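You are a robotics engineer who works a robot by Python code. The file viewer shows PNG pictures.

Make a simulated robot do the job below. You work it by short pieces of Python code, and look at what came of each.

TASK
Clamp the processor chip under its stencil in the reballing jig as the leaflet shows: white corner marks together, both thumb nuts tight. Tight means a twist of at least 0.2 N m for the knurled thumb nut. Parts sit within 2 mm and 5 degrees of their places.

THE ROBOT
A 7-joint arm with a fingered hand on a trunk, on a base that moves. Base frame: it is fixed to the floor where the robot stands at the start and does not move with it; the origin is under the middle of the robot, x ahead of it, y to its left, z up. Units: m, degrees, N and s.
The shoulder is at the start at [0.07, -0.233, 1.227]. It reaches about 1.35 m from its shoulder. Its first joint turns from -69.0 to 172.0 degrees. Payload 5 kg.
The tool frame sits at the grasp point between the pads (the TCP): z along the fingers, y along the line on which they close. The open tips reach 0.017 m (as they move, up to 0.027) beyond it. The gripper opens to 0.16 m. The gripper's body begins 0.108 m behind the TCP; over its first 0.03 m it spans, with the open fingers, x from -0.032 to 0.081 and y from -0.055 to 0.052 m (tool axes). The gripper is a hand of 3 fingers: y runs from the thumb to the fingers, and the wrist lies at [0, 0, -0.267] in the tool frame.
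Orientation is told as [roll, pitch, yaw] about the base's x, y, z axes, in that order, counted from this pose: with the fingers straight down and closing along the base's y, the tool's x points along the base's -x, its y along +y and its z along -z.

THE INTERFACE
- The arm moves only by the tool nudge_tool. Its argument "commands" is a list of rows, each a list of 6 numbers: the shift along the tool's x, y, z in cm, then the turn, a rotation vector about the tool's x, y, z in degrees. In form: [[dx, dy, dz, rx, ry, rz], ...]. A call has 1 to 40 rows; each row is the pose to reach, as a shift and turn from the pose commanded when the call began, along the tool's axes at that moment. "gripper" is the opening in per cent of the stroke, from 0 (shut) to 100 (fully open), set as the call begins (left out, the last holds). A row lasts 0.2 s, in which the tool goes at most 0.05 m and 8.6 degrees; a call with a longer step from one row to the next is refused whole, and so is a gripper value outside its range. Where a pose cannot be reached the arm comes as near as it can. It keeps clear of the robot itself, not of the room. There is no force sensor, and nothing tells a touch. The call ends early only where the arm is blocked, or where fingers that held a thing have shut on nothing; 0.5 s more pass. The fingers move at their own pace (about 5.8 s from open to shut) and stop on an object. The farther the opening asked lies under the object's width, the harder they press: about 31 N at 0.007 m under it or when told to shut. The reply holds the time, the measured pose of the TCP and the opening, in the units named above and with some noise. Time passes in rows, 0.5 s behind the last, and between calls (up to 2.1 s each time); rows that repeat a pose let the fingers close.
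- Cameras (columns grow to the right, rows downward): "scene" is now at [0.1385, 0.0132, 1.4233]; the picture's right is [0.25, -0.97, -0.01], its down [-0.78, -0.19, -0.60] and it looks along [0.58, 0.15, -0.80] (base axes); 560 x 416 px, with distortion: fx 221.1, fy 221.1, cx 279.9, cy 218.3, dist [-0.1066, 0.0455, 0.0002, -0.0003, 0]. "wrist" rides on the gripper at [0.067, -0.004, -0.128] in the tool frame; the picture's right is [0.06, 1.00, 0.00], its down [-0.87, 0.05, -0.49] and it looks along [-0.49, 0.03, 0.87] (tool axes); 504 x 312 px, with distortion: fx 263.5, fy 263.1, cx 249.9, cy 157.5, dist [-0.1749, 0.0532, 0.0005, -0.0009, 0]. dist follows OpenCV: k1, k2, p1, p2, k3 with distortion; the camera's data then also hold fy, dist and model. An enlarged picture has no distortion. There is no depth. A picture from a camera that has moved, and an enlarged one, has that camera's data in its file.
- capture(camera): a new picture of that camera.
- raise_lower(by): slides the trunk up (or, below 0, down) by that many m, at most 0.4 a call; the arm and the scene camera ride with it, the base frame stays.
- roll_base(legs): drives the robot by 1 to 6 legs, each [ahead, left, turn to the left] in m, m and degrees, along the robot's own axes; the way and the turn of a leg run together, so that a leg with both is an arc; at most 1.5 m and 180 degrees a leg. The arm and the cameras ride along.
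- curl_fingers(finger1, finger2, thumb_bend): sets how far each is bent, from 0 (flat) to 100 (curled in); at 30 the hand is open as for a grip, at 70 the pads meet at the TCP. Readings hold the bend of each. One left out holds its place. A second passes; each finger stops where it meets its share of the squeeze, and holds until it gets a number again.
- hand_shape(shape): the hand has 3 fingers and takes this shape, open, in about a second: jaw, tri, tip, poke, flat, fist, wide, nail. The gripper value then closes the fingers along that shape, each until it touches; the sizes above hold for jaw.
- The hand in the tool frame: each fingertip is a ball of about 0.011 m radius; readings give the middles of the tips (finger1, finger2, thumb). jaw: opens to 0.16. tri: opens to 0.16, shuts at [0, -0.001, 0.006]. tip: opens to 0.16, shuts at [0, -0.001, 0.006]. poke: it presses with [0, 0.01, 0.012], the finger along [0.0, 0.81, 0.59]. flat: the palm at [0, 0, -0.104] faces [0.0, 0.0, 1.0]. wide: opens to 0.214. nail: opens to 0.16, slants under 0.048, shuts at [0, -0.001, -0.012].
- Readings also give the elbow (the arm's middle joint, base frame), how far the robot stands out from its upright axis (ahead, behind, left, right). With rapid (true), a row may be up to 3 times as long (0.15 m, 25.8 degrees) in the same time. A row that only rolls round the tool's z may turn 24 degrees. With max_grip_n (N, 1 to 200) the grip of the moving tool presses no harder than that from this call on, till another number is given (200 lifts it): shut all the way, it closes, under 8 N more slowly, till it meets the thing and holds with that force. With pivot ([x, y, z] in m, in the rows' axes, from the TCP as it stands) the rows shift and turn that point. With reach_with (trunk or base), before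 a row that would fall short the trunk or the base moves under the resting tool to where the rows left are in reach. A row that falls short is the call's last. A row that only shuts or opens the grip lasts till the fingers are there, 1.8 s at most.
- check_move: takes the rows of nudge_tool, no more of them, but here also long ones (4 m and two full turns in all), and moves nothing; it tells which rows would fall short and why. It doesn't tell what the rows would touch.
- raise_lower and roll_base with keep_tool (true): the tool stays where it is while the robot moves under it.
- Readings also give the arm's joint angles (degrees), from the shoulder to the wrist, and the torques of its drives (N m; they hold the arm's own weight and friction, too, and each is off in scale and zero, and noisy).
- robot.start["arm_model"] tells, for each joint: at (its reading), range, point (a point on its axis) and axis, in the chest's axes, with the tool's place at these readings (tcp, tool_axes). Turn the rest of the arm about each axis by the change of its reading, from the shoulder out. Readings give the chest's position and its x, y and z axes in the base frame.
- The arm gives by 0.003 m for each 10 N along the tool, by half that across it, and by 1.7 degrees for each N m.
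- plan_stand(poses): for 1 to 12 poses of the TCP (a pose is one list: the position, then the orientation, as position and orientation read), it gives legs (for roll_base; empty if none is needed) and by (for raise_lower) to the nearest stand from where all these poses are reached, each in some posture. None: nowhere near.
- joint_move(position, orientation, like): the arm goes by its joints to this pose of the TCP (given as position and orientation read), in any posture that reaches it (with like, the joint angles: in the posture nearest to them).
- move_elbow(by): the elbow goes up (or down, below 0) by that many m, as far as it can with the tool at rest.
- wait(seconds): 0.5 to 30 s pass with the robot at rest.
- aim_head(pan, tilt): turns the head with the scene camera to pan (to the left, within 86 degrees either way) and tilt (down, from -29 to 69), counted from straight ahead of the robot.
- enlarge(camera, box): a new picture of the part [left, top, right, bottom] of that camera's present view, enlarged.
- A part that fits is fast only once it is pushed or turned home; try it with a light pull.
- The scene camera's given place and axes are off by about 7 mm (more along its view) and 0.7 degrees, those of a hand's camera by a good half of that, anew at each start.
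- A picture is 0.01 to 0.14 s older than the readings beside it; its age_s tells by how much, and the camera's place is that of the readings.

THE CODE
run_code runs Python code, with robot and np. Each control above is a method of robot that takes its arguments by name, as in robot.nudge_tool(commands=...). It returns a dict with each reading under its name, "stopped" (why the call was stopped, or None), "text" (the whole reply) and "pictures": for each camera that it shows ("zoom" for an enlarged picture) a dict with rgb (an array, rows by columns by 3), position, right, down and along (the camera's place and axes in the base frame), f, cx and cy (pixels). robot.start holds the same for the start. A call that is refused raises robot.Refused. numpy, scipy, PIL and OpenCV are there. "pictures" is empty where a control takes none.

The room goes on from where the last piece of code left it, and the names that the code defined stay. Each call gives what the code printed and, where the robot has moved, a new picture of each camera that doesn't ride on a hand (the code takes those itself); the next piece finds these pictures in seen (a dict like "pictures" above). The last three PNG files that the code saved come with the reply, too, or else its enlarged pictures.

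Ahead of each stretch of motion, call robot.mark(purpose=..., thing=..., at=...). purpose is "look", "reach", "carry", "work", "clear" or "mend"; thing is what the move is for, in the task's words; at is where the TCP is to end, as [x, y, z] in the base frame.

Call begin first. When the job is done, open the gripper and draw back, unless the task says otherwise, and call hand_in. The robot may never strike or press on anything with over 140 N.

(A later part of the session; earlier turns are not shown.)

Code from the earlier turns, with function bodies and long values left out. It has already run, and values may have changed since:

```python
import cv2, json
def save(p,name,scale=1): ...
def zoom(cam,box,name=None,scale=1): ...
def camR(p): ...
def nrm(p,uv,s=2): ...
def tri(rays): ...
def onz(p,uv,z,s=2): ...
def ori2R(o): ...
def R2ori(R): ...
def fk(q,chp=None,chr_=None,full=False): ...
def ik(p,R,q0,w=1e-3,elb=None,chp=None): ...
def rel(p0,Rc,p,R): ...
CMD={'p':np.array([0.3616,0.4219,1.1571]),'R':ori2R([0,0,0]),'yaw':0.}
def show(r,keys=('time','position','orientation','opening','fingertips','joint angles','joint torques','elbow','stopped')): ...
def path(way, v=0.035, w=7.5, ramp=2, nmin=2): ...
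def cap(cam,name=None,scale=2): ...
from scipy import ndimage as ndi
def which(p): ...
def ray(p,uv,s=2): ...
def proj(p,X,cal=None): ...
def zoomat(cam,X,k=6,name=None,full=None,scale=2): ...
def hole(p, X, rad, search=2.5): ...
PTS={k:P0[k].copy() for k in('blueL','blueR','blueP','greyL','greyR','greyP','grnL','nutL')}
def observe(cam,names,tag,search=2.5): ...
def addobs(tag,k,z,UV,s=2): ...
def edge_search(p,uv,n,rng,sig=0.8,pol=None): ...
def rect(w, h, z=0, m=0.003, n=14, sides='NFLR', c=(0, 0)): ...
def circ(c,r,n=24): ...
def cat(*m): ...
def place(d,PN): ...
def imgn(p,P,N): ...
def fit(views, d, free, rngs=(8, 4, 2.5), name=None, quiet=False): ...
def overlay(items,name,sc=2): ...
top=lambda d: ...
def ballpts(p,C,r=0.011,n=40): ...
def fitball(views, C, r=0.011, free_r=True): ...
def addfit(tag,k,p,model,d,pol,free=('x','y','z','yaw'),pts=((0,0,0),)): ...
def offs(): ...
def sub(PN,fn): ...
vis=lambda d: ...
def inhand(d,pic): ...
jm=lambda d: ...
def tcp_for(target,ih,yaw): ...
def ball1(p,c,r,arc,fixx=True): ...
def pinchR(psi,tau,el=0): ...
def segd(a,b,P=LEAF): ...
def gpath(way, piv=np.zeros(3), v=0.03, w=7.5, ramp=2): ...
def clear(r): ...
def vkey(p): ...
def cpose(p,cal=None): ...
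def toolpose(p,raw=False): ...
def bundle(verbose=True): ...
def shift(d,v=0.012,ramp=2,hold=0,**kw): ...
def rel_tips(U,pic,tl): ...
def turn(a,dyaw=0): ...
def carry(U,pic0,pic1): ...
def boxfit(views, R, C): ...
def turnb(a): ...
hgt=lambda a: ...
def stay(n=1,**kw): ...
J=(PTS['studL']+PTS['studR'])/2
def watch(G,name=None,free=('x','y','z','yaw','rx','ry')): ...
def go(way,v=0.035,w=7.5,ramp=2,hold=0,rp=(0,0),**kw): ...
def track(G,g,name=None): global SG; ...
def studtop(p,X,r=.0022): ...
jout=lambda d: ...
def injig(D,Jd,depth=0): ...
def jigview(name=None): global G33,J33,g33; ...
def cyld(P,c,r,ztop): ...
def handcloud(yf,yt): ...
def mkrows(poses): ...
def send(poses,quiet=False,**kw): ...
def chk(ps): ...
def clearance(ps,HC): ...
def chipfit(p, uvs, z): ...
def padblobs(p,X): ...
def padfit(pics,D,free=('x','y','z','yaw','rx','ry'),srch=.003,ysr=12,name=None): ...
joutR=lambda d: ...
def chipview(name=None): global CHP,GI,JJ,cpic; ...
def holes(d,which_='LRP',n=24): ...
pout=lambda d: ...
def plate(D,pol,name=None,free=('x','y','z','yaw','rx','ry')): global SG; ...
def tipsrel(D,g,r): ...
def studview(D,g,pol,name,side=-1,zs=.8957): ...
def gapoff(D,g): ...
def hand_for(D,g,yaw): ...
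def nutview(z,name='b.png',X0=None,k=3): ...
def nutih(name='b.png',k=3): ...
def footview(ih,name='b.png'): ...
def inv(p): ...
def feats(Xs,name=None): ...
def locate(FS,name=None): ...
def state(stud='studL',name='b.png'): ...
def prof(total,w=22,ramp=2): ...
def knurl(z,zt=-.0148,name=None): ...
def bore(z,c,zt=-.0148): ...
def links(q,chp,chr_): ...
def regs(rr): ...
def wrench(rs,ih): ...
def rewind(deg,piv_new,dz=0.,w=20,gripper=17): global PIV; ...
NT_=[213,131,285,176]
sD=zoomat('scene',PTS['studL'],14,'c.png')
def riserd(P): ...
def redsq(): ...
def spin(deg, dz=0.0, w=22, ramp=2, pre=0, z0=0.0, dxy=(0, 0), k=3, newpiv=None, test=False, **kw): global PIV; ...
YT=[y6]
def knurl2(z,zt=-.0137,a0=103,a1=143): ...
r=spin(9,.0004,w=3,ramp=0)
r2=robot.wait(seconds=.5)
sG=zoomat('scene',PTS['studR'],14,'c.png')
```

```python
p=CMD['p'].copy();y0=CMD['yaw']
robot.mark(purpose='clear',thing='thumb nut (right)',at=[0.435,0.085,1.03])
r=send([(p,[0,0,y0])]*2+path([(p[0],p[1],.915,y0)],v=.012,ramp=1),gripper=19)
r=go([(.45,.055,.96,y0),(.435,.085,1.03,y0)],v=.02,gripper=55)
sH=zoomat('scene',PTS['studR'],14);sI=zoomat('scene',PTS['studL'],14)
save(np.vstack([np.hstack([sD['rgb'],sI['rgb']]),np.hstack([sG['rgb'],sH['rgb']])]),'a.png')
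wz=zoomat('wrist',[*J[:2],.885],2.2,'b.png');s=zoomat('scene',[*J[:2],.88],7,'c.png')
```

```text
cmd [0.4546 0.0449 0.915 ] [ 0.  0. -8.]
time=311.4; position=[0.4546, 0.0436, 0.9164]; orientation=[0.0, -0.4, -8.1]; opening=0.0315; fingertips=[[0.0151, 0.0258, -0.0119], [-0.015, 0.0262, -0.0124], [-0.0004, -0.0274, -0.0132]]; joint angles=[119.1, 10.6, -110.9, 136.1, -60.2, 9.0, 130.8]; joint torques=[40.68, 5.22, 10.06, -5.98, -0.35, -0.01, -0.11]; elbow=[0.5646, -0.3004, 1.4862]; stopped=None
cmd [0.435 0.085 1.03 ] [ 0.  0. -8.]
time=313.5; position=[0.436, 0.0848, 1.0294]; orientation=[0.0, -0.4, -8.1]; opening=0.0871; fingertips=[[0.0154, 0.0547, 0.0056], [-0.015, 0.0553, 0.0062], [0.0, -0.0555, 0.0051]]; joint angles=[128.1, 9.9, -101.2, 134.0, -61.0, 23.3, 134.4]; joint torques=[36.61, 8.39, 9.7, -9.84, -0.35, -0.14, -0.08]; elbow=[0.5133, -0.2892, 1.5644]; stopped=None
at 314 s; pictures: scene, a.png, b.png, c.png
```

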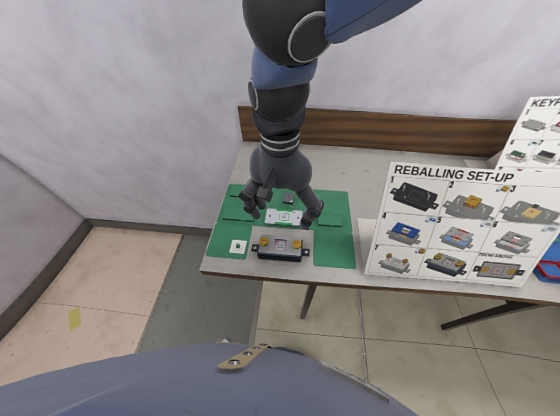

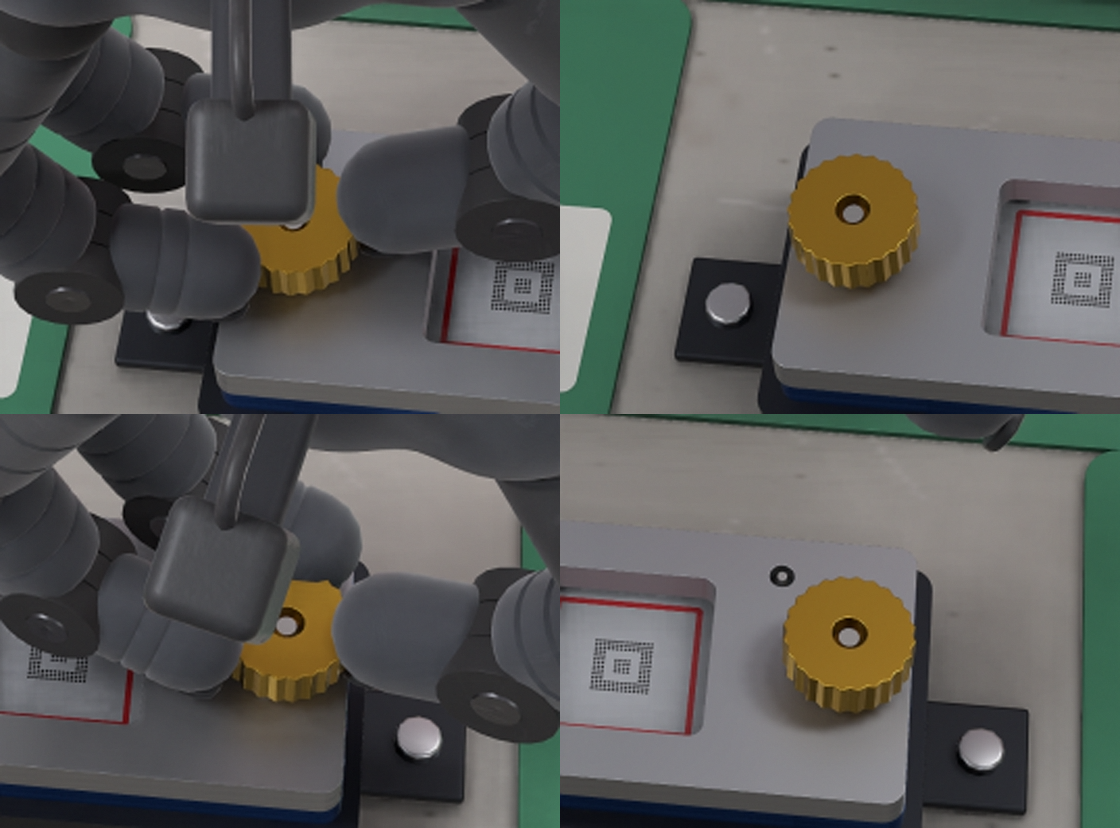

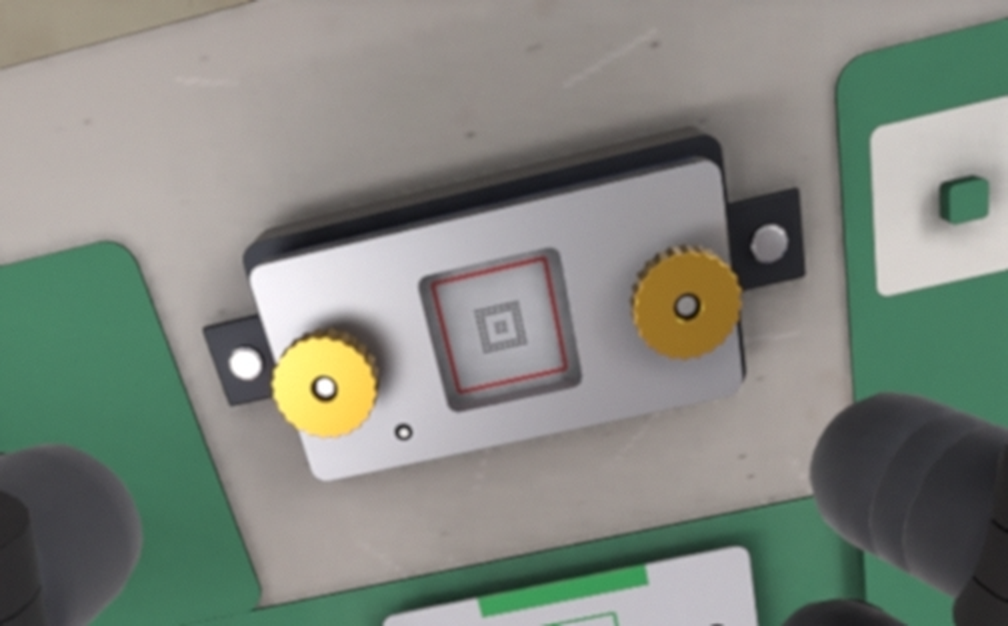

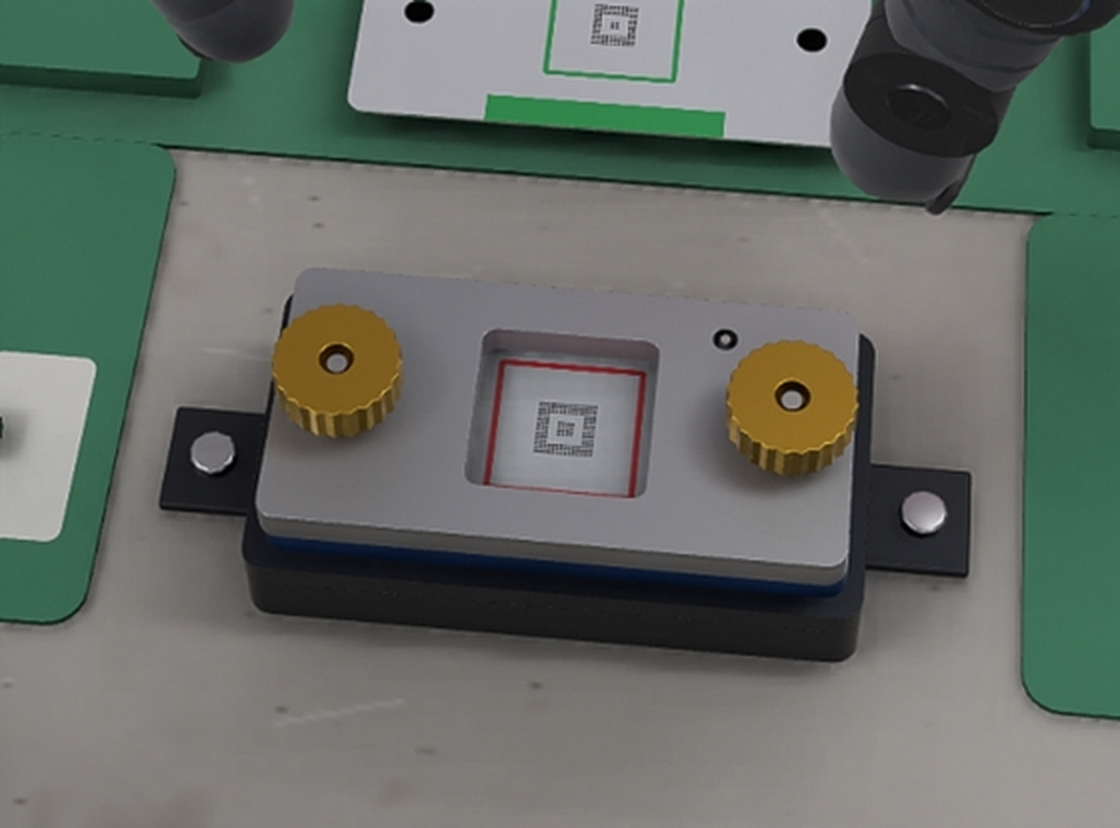

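```python
def aligned(a,b,tb,cb):
    A=cv2.resize(a['rgb'],None,fx=4,fy=4,interpolation=cv2.INTER_CUBIC);B=cv2.resize(b['rgb'],None,fx=4,fy=4,interpolation=cv2.INTER_CUBIC)
    l,t,r_,b_=[4*v for v in tb];m=cv2.matchTemplate(B,A[t:b_,l:r_],cv2.TM_CCOEFF_NORMED);y,x=np.unravel_index(m.argmax(),m.shape);dx,dy=x-l,y-t
    l,t,r_,b_=[4*v for v in cb];return np.vstack([A[t:b_,l:r_],B[t+dy:b_+dy,l+dx:r_+dx]])
save(np.hstack([aligned(sD,sI,(425,275,550,360),(225,235,365,305)),aligned(sG,sH,(385,290,470,390),(220,225,360,295))]),'a.png')
zoom('scene',[415,245,530,290],'b.png',2);zoom('scene',[195,150,385,290],'c.png',2);None
```

```text
at 314 s; pictures: a.png, b.png, c.png
```

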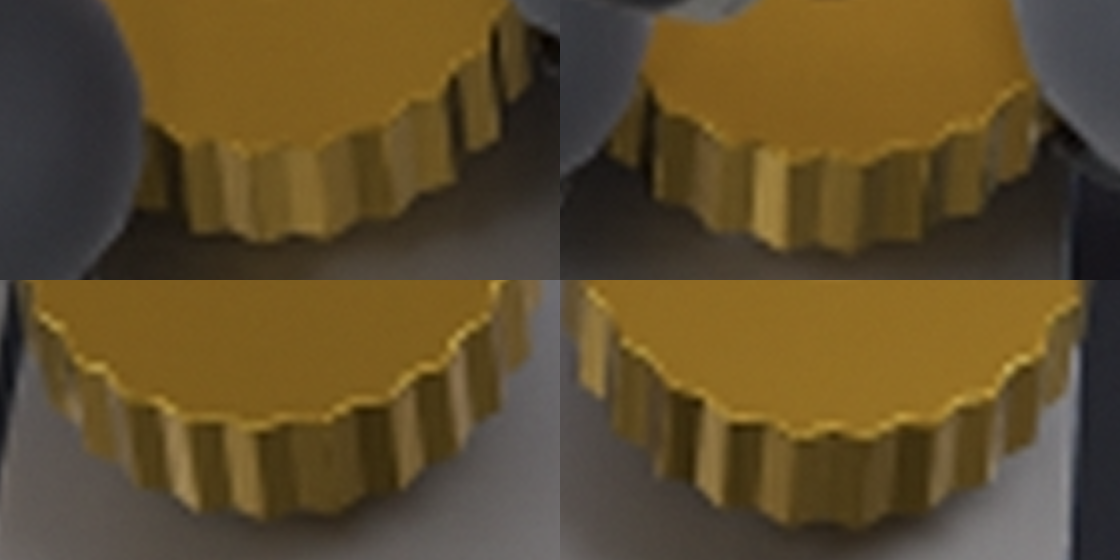

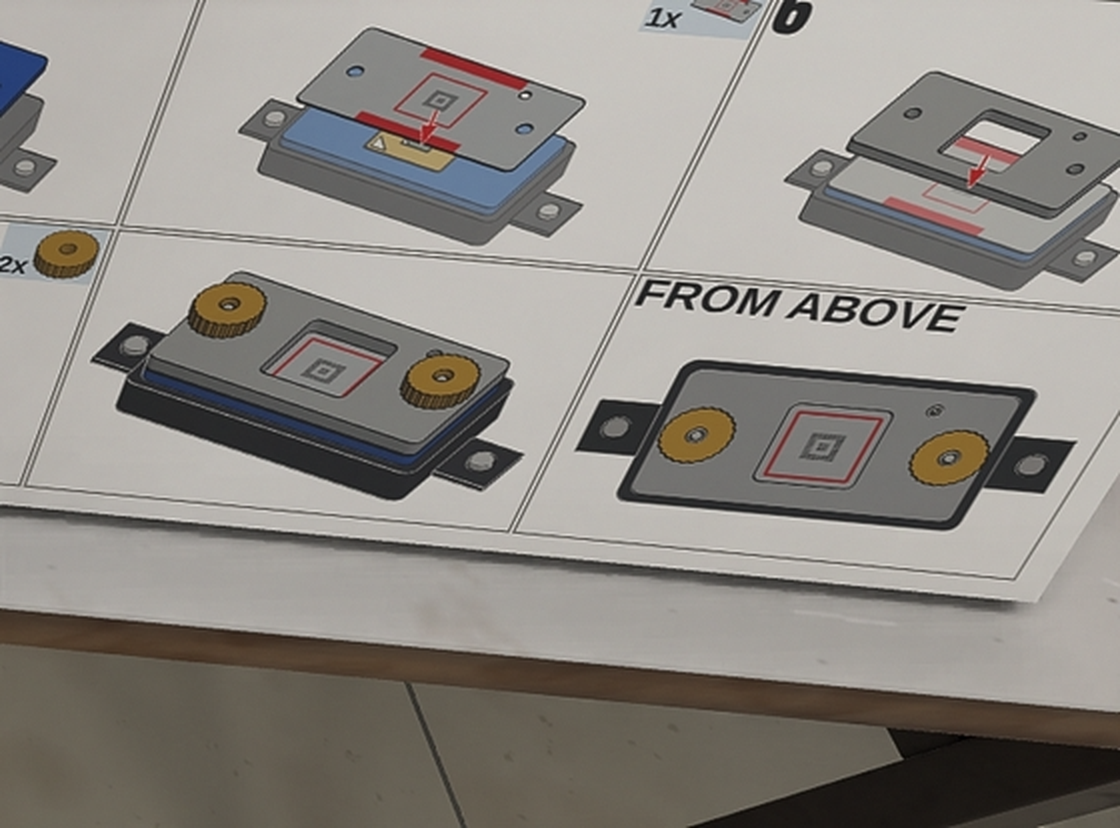

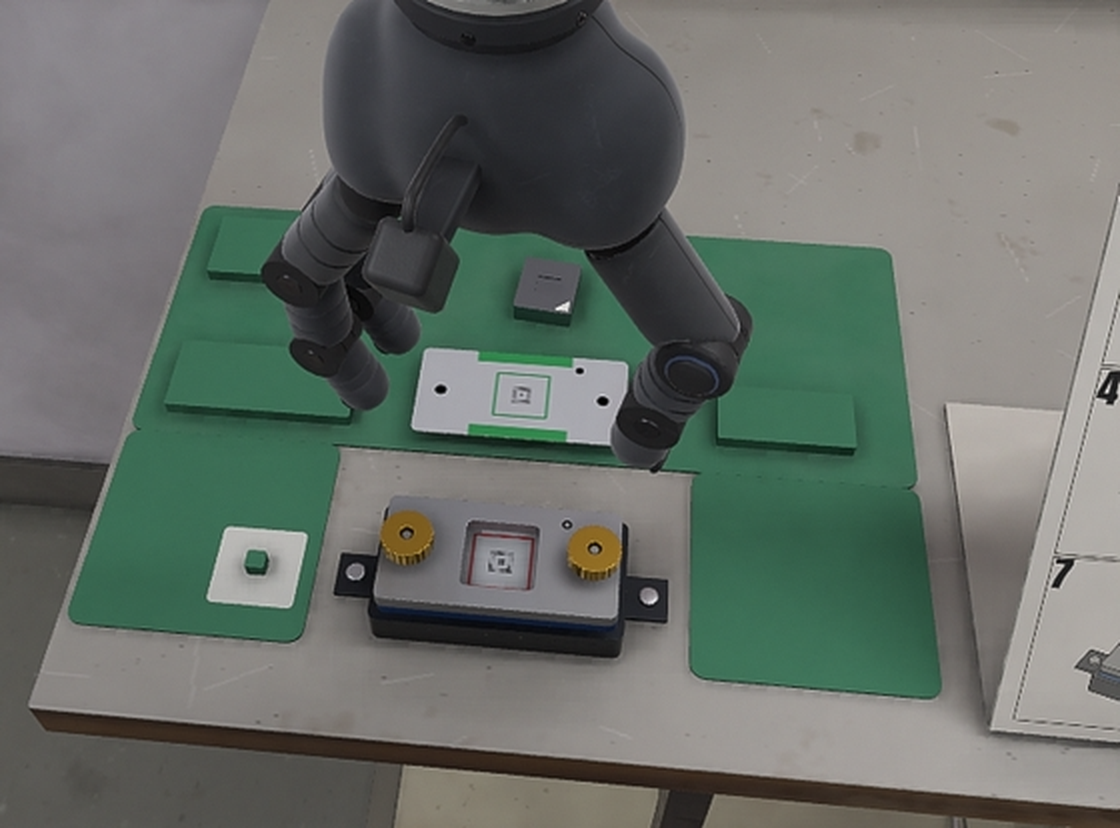

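Request:
hand_in()

```text
Handed in.
```

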